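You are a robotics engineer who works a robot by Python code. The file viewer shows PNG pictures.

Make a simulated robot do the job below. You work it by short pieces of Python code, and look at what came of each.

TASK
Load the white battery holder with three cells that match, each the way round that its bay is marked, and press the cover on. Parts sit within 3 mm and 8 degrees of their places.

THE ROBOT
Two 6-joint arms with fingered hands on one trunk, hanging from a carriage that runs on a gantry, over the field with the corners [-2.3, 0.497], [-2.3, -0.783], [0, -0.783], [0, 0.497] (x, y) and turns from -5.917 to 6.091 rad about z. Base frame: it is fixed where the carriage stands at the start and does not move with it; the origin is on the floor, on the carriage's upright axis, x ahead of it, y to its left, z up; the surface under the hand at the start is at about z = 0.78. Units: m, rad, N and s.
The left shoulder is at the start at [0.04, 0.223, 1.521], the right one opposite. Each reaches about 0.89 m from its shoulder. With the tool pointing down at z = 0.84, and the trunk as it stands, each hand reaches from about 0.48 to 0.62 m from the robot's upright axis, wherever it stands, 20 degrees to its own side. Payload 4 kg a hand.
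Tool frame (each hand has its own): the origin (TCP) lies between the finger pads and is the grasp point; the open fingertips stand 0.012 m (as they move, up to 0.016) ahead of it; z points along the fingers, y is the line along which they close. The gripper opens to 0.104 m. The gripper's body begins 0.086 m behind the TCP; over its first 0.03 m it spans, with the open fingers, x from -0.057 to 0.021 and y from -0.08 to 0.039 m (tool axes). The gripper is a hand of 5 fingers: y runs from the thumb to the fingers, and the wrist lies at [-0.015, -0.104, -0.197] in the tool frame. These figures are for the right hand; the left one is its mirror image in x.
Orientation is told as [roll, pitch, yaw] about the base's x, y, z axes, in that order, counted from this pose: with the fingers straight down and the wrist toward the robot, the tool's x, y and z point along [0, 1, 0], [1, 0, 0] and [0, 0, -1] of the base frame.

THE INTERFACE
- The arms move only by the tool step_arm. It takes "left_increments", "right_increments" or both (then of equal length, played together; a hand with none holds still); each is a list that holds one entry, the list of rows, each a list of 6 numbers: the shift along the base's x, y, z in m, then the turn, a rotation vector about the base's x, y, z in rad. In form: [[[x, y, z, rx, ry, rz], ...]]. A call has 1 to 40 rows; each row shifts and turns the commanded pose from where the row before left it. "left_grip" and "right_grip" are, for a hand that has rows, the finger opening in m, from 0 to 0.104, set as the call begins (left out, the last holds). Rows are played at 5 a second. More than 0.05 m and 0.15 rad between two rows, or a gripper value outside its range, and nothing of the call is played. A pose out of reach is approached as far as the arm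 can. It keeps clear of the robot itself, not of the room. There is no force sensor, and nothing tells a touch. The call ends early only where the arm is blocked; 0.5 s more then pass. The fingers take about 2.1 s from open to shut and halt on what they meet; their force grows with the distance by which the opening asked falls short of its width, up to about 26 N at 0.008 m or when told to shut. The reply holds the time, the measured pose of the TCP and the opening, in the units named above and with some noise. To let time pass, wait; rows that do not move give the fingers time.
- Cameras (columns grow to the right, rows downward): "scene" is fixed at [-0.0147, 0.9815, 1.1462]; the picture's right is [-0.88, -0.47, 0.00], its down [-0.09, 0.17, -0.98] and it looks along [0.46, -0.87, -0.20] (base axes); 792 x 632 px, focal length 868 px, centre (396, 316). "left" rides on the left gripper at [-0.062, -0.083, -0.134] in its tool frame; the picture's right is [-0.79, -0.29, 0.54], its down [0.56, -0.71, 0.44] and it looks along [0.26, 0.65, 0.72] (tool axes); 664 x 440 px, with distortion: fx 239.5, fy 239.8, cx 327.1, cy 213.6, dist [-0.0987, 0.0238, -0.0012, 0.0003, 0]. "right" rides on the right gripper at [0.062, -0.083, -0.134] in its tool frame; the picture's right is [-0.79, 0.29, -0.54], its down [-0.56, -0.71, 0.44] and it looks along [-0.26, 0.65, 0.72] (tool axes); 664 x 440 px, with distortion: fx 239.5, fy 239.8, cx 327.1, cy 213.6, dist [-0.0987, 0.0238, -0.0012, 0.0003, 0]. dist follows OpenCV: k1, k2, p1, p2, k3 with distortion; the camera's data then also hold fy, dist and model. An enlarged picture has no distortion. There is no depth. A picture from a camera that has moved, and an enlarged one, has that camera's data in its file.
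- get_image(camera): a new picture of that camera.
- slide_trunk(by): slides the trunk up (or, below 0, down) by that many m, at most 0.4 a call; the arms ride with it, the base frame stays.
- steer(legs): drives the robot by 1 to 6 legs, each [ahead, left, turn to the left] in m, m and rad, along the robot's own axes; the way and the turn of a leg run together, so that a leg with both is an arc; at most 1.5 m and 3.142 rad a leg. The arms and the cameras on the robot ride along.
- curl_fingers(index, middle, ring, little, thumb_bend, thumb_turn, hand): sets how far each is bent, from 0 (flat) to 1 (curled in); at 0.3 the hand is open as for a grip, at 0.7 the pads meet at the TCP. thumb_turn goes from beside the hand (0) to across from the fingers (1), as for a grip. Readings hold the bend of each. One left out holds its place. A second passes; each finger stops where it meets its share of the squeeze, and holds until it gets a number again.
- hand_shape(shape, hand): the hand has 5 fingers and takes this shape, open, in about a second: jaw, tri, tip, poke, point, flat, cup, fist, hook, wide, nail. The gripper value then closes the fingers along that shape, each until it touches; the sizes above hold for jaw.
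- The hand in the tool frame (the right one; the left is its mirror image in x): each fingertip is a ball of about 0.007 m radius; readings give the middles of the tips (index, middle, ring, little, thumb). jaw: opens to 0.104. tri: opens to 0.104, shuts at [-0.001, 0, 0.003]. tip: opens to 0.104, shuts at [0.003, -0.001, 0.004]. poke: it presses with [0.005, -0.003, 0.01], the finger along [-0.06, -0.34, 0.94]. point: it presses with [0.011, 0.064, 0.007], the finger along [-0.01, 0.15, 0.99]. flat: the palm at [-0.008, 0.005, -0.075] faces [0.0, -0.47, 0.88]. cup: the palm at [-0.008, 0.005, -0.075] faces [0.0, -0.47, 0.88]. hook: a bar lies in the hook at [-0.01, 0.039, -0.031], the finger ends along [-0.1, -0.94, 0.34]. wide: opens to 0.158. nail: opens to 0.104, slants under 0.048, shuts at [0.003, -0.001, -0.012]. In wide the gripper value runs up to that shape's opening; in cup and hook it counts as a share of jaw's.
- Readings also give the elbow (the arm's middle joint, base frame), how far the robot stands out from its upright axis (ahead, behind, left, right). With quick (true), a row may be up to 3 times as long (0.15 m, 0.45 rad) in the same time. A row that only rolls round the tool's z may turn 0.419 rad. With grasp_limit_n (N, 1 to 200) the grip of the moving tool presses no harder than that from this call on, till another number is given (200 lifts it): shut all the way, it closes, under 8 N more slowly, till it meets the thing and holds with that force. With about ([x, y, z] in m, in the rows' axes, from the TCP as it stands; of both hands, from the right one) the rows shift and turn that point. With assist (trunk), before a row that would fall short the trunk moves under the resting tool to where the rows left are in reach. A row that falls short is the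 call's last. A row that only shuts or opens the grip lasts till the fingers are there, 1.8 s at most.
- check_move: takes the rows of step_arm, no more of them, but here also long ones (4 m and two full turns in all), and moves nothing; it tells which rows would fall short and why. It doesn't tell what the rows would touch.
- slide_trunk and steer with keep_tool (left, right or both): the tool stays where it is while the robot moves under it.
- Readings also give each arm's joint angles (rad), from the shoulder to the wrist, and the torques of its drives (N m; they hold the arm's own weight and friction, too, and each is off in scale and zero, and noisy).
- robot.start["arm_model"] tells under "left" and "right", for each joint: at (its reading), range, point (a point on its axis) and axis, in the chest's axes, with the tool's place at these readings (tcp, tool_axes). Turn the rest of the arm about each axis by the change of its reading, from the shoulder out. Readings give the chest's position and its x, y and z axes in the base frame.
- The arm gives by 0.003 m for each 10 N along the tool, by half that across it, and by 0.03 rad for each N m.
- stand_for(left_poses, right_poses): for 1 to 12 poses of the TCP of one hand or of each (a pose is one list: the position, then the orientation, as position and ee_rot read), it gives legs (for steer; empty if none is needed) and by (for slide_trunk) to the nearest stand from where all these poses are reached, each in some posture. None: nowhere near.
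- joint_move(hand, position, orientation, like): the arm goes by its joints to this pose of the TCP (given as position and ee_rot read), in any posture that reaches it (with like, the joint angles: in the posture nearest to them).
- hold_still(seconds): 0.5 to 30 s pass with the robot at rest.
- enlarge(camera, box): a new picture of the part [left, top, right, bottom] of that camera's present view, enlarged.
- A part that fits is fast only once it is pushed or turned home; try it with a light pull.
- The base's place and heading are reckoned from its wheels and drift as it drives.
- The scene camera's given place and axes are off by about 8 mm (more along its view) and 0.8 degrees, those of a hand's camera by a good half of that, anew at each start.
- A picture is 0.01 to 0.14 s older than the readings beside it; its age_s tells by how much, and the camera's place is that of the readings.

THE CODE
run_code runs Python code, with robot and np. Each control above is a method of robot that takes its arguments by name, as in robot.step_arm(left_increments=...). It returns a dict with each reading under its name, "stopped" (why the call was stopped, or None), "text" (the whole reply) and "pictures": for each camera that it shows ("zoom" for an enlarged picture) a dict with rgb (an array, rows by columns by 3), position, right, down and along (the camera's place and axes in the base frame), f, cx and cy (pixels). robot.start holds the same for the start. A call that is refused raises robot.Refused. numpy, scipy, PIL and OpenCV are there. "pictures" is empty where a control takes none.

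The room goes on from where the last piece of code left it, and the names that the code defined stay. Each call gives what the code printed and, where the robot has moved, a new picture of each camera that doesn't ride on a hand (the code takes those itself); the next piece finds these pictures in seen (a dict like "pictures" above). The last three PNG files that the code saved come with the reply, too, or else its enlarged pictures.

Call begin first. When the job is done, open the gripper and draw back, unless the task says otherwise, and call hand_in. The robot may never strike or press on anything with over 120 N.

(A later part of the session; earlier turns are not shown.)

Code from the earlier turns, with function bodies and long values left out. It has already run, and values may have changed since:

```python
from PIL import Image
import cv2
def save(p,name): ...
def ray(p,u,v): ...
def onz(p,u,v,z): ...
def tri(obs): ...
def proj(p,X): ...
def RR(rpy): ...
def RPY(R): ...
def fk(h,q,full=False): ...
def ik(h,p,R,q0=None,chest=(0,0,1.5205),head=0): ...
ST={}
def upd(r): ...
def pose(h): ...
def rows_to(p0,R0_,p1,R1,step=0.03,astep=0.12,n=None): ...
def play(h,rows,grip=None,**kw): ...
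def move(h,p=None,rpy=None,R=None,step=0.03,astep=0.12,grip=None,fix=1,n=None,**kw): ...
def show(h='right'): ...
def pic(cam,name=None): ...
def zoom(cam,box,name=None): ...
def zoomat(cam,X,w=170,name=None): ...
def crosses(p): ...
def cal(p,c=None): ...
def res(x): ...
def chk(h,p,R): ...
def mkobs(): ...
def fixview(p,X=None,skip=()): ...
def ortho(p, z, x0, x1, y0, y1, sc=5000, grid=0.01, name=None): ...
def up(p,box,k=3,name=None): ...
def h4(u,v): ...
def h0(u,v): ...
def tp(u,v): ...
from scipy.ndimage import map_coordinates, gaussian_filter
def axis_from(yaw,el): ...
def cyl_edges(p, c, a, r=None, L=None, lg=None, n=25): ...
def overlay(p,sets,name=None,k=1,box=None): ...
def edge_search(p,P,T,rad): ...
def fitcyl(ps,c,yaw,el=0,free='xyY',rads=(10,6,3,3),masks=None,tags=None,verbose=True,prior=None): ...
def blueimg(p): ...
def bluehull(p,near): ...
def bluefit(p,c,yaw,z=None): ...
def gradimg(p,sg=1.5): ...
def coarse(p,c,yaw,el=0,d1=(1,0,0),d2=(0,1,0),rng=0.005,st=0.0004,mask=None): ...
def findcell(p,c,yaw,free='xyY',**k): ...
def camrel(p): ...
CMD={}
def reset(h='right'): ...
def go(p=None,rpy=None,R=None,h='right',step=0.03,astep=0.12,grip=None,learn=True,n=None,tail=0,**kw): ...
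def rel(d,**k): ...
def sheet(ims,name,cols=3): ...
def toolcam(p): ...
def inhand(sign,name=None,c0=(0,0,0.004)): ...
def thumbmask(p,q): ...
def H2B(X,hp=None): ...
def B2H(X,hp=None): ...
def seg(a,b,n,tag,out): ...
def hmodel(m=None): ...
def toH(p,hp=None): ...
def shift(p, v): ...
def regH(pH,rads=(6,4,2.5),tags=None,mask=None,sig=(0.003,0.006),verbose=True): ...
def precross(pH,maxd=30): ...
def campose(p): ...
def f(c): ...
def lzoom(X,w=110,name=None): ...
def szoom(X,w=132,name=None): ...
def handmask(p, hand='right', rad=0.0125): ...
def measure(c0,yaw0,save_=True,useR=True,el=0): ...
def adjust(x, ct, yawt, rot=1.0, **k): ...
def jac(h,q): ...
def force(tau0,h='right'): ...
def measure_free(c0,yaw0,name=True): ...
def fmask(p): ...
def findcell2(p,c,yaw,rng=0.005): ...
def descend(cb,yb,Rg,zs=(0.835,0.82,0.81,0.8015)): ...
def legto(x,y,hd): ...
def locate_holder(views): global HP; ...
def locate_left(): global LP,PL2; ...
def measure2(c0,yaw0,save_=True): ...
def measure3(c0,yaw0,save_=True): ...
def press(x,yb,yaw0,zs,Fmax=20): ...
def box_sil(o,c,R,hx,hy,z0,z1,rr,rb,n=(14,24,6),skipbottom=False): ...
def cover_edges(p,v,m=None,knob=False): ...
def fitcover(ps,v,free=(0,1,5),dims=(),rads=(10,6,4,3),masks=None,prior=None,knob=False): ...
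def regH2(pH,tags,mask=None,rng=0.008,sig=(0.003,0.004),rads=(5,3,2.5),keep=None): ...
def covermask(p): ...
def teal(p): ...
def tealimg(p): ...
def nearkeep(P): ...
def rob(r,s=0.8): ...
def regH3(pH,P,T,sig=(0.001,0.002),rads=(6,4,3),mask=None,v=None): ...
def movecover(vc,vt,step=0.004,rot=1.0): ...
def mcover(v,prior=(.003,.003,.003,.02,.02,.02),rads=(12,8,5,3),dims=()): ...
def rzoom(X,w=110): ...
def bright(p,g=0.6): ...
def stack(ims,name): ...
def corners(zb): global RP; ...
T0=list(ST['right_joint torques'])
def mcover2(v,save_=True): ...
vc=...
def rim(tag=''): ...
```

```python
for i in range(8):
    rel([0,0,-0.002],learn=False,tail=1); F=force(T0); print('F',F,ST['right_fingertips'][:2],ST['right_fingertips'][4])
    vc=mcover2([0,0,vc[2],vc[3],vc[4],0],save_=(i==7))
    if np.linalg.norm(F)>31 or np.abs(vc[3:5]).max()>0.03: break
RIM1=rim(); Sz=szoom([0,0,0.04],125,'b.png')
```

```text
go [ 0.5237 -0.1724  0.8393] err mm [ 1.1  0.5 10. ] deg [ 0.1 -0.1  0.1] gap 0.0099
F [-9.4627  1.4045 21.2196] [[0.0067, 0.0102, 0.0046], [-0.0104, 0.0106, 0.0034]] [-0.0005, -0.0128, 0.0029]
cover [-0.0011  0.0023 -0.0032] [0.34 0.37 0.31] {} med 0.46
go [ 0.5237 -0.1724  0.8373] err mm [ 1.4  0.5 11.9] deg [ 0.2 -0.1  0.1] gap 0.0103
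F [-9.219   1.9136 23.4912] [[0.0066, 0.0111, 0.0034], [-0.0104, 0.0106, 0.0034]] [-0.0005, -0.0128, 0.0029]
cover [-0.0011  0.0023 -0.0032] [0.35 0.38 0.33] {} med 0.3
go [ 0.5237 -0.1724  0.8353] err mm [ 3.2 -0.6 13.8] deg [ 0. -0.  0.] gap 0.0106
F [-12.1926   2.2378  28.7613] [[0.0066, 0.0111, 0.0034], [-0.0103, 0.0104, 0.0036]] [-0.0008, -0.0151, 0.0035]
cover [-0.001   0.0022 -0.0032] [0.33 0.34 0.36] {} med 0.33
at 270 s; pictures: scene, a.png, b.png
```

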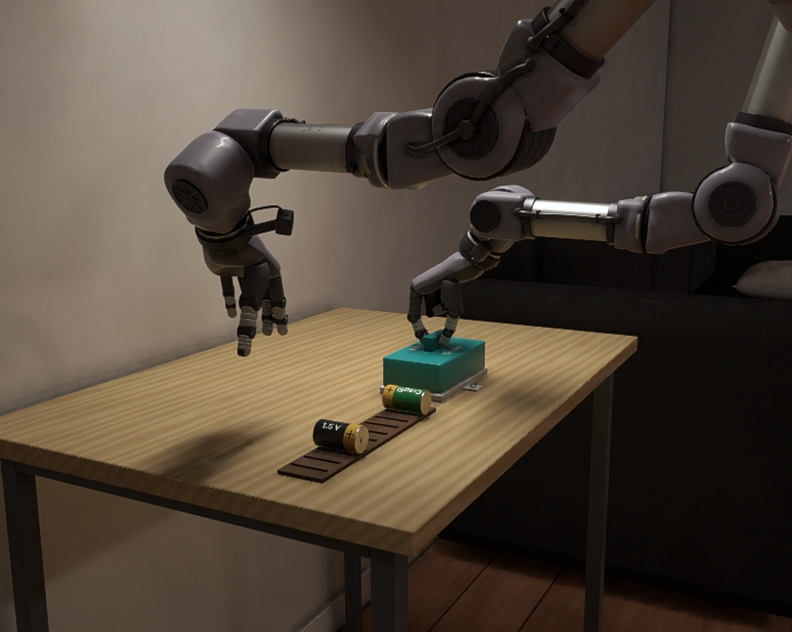

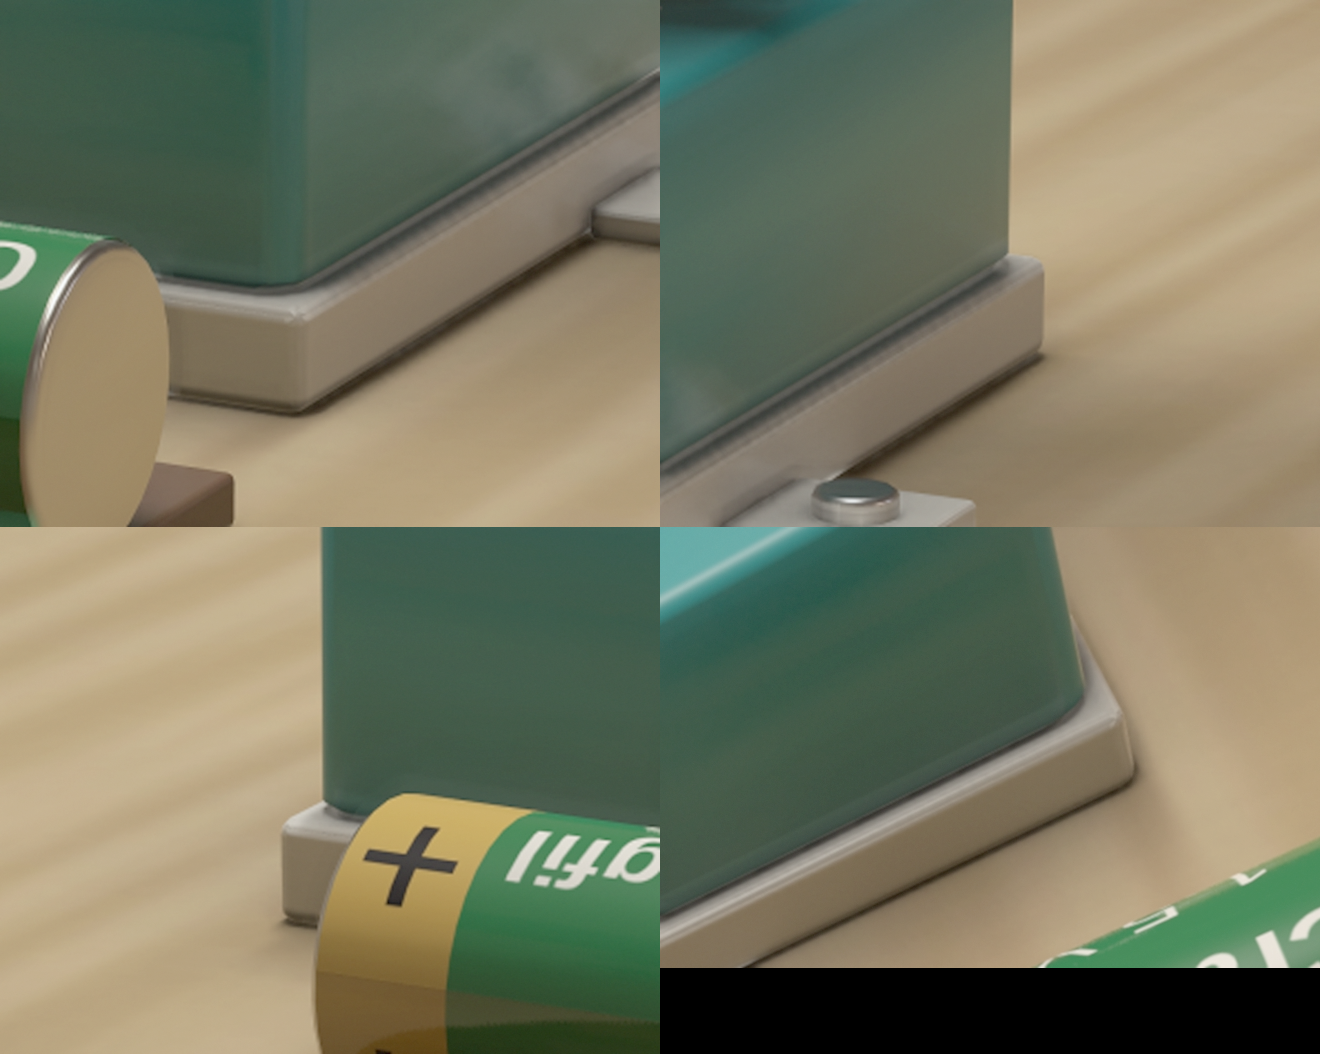

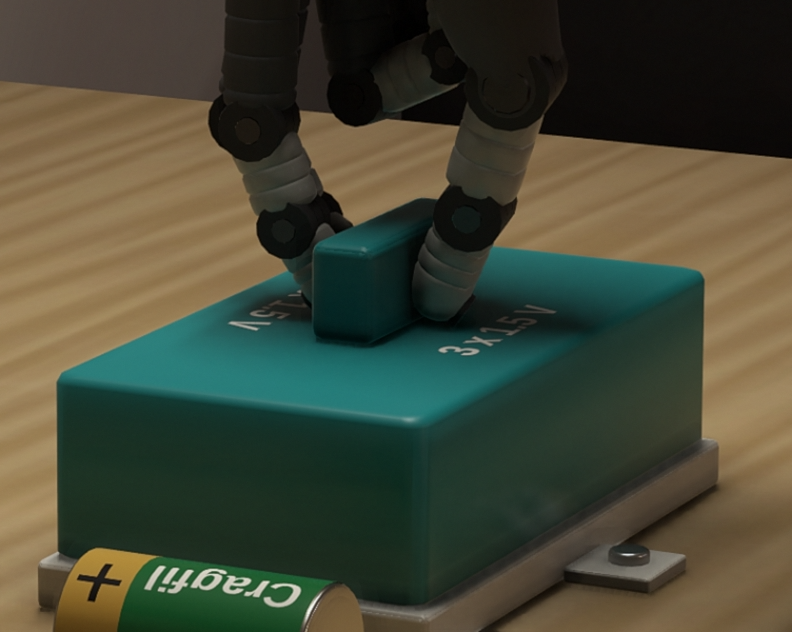

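```python
def rimshift(a,b):
    ga=cv2.cvtColor(a['rgb'],cv2.COLOR_RGB2GRAY).astype(float);gb=cv2.cvtColor(b['rgb'],cv2.COLOR_RGB2GRAY).astype(float)
    return np.abs(gaussian_filter(ga-gb,2)).max()
for z in (0.845,0.8485,0.8500,0.8510,0.8520):
    p_=CMD['right']['p'].copy();p_[2]=z;go(p_,step=0.003,learn=False,tail=1); F=force(T0); print('F',F)
    vc=mcover2([0,0,vc[2],vc[3],vc[4],0],save_=False)
    if F[2]<-3.5 or vc[2]>-0.0026: break
RIM2=rim()
```

```text
go [ 0.5237 -0.1724  0.845 ] err mm [1.5 0.6 4.4] deg [ 0.1 -0.2  0. ] gap 0.0102
F [-2.1225  0.1373  9.0974]
cover [-0.0013  0.0027 -0.0031] [0.33 0.37 0.37] {} med 0.31
go [ 0.5237 -0.1724  0.8485] err mm [0.9 1.2 2. ] deg [ 0.1 -0.1  0.1] gap 0.0098
F [ 0.5974 -0.782   1.6118]
cover [-0.0014  0.003  -0.003 ] [0.35 0.41 0.38] {} med 0.47
go [ 0.5237 -0.1724  0.85  ] err mm [0.6 1.2 0.7] deg [ 0.1 -0.   0.1] gap 0.0097
F [ 0.2253 -2.0876  0.0578]
cover [-0.0014  0.003  -0.003 ] [0.33 0.36 0.35] {} med 0.34
go [ 0.5237 -0.1724  0.851 ] err mm [0.4 1.3 0. ] deg [ 0.  -0.   0.1] gap 0.0093
F [ 1.7035 -2.184  -2.5136]
cover [-0.0014  0.0029 -0.003 ] [0.32 0.36 0.35] {} med 0.39
go [ 0.5237 -0.1724  0.852 ] err mm [-0.1 -0.3 -1.6] deg [-0.   0.2  0.1] gap 0.009
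F [ 1.6006 -0.9642 -4.063 ]
cover [-0.0014  0.0026 -0.003 ] [0.34 0.37 0.33] {} med 0.49
at 274 s; pictures: scene, a.png
```

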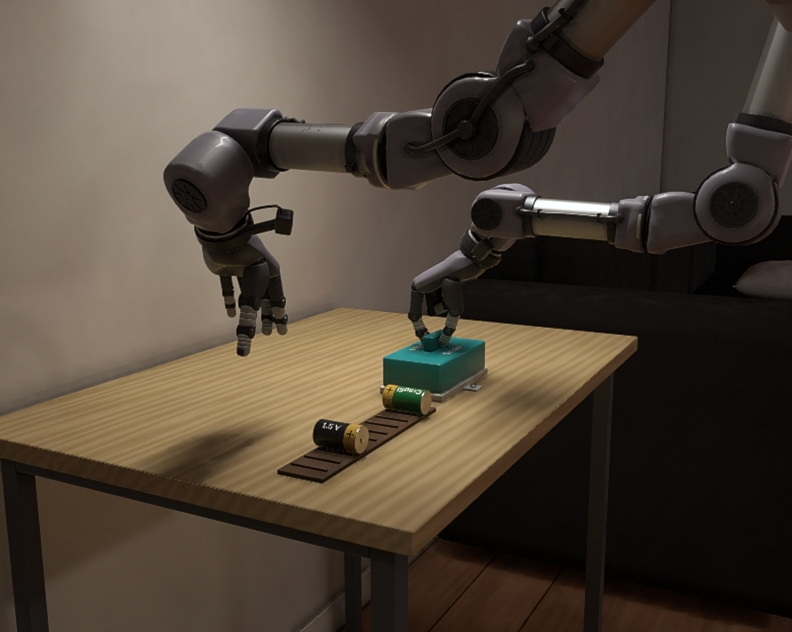

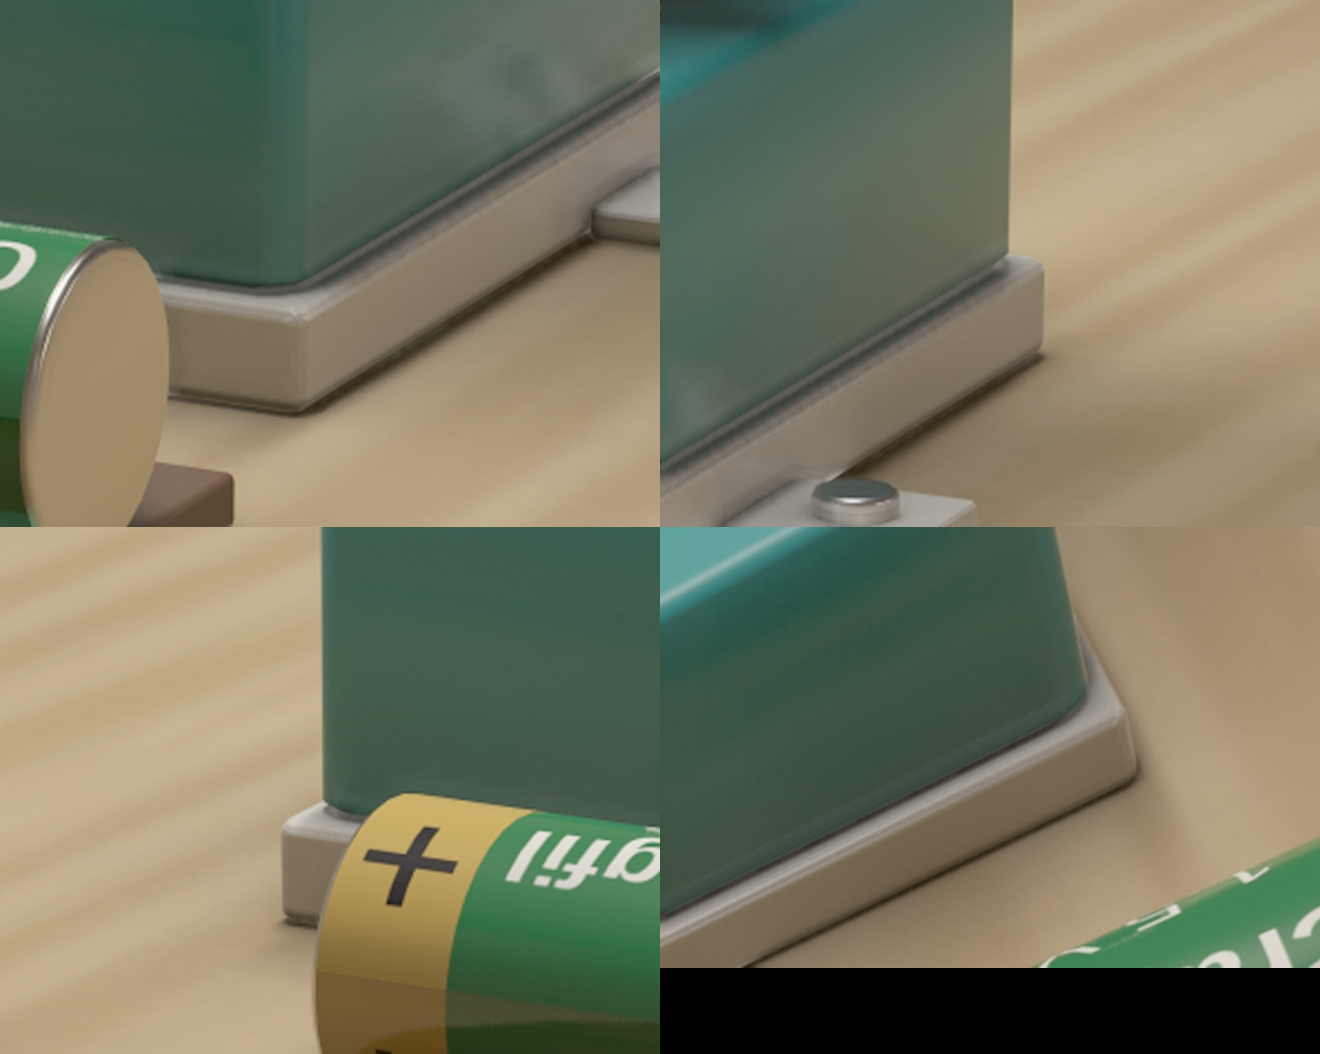

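```python
for z in (0.846,0.841,0.8495):
    p_=CMD['right']['p'].copy();p_[2]=z;go(p_,step=0.002,learn=False,tail=1); print('F',force(T0))
r=play('right',[[0.]*6]*6,grip=0.05); print(r['right_finger_gap'])
rel([0,0,0.04],step=0.008,learn=False)
go([0.524,-0.235,0.97],step=0.02,grip=0.104)
Rf=toH(cal(zoomat('right',H2B([0,0,0.02])[0],330,'b.png')))
RIM3=rim()
print([round(rimshift(a,b),1) for a,b in zip(RIM1[:3],RIM3[:3])])
go([0.50,-0.30,1.02],step=0.025)
go([0.55,0.30,1.02],[0,0,-30],h='left')
show();show('left')
Z=zoom('scene',[250,300,530,500],'c.png')
```

```text
go [ 0.5237 -0.1724  0.846 ] err mm [0.1 1.4 5.3] deg [-0.  -0.1 -0.1] gap 0.0089
F [ 0.9804 -1.4136  3.1743]
go [ 0.5237 -0.1724  0.841 ] err mm [2.4 0.2 7.8] deg [ 0.1 -0.1 -0.1] gap 0.0094
F [-4.5043  1.9623 15.2841]
go [ 0.5237 -0.1724  0.8495] err mm [0.5 1.7 0.5] deg [ 0.1 -0.1 -0. ] gap 0.0089
F [ 1.7136 -0.6401  1.4244]
0.0488
go [ 0.5237 -0.1724  0.8895] err mm [0.4 1.3 2.3] deg [ 0.1 -0.1 -0. ] gap 0.0488
go [ 0.524 -0.235  0.97 ] err mm [0.9 0.4 0.6] deg [ 0.1 -0.1 -0. ] gap 0.0996
[np.float64(32.7), np.float64(84.2), np.float64(3.4)]
go [ 0.5  -0.3   1.02] err mm [-1.1 -0.3  1.7] deg [ 0.1 -0.1 -0. ] gap 0.0996
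go [0.55 0.3  1.02] err mm [-1.1  0.8  1. ] deg [-0.1 -0.4 -0.2] gap 0.1036
right [ 0.499  -0.3004  1.0215] [ 0.1 -1.2  1.8] gap 0.0996 q [0.11, 0.368, 0.0, 1.997, 0.337, -1.412, 0.122] chest [-0.0026, 0.0538, 1.4027] base [-0.0015, 0.053, 0.002]
left [0.5489 0.3008 1.021 ] [  0.1  -0.4 -30.2] gap 0.1036 q [0.335, 0.101, 0.0, 1.812, 0.407, -1.555, -0.414] chest [-0.0026, 0.0538, 1.4027] base [-0.0015, 0.053, 0.002]
at 287 s; pictures: scene, b.png, a.png, c.png
```

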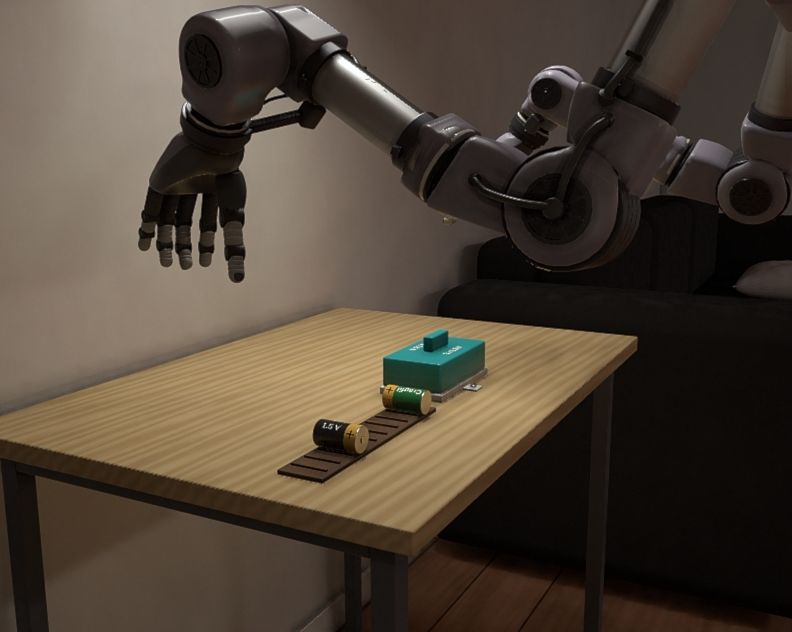

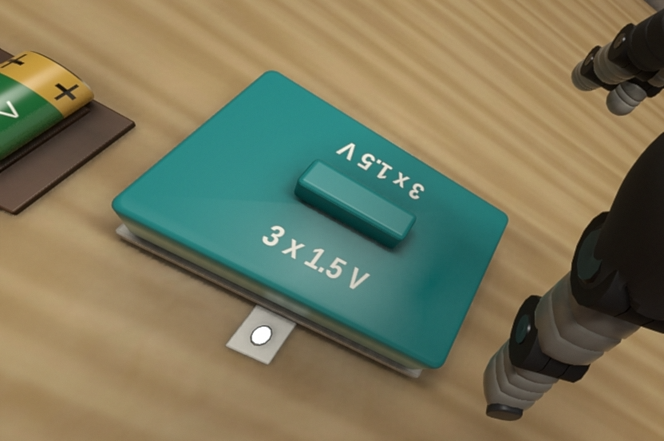

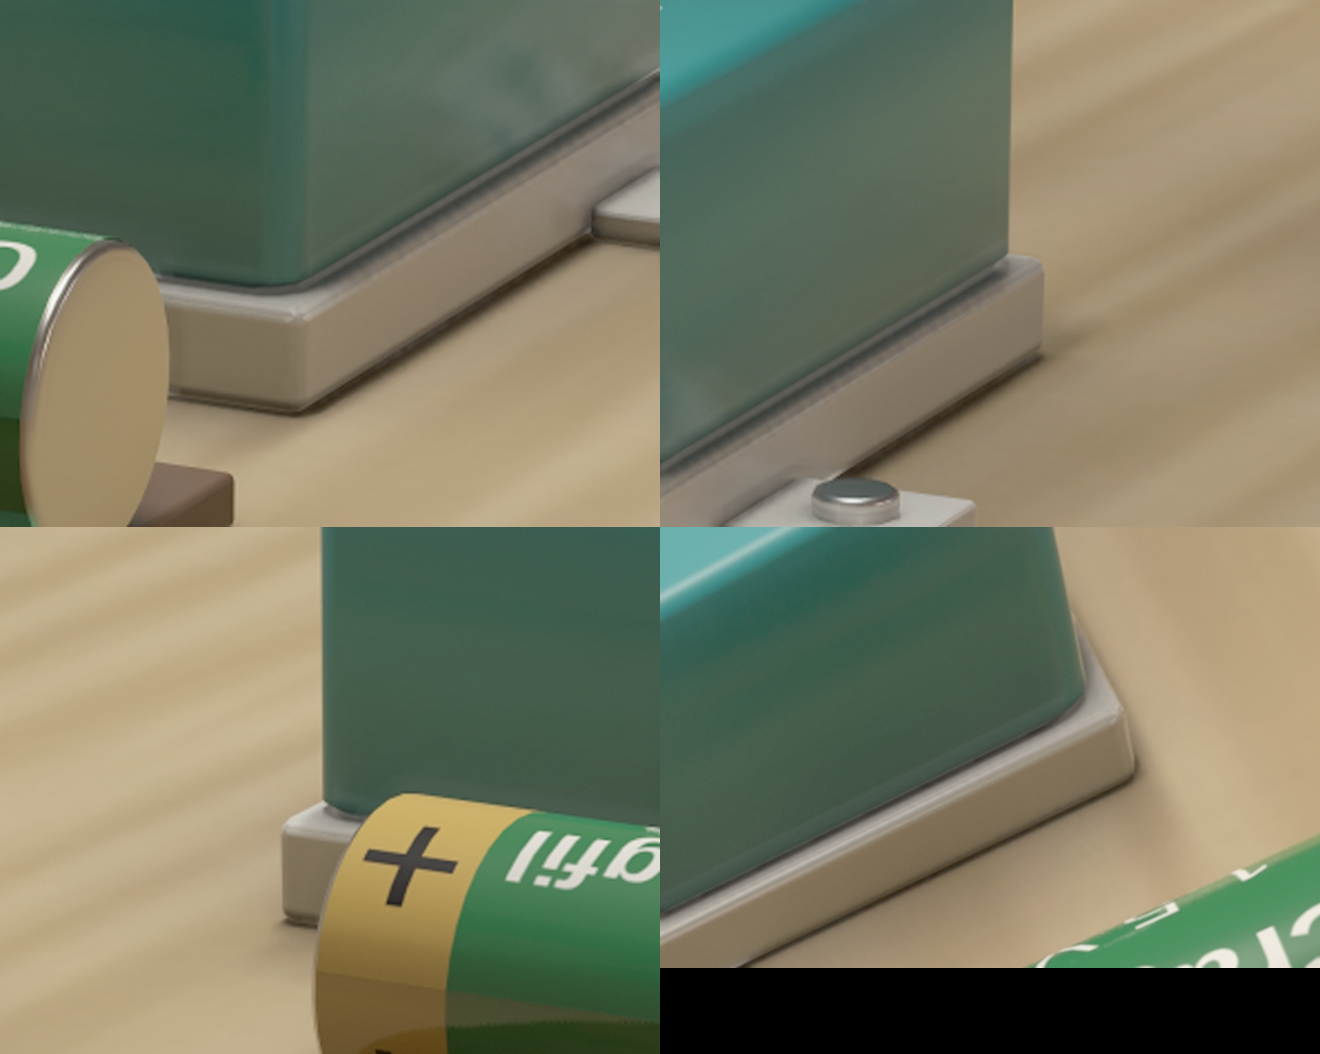

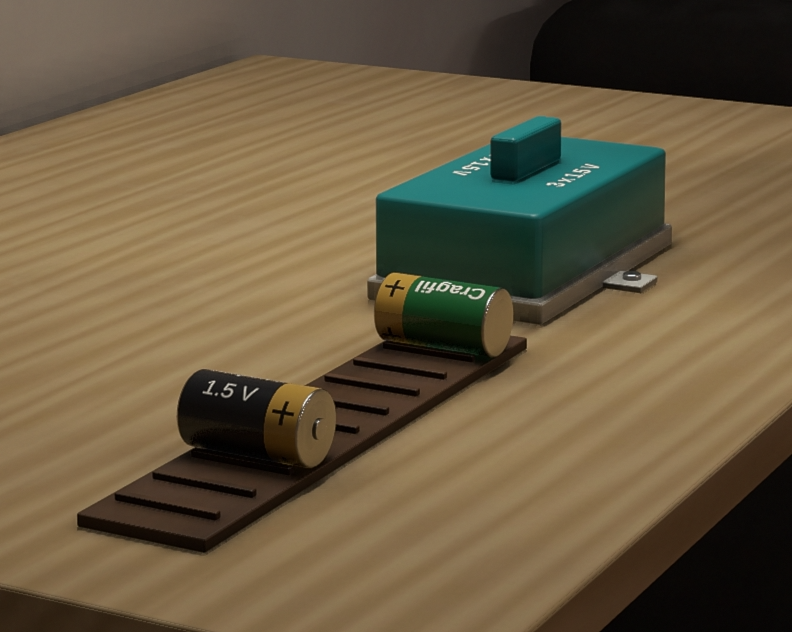

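Request:
hand_in()

```text
Handed in.
```

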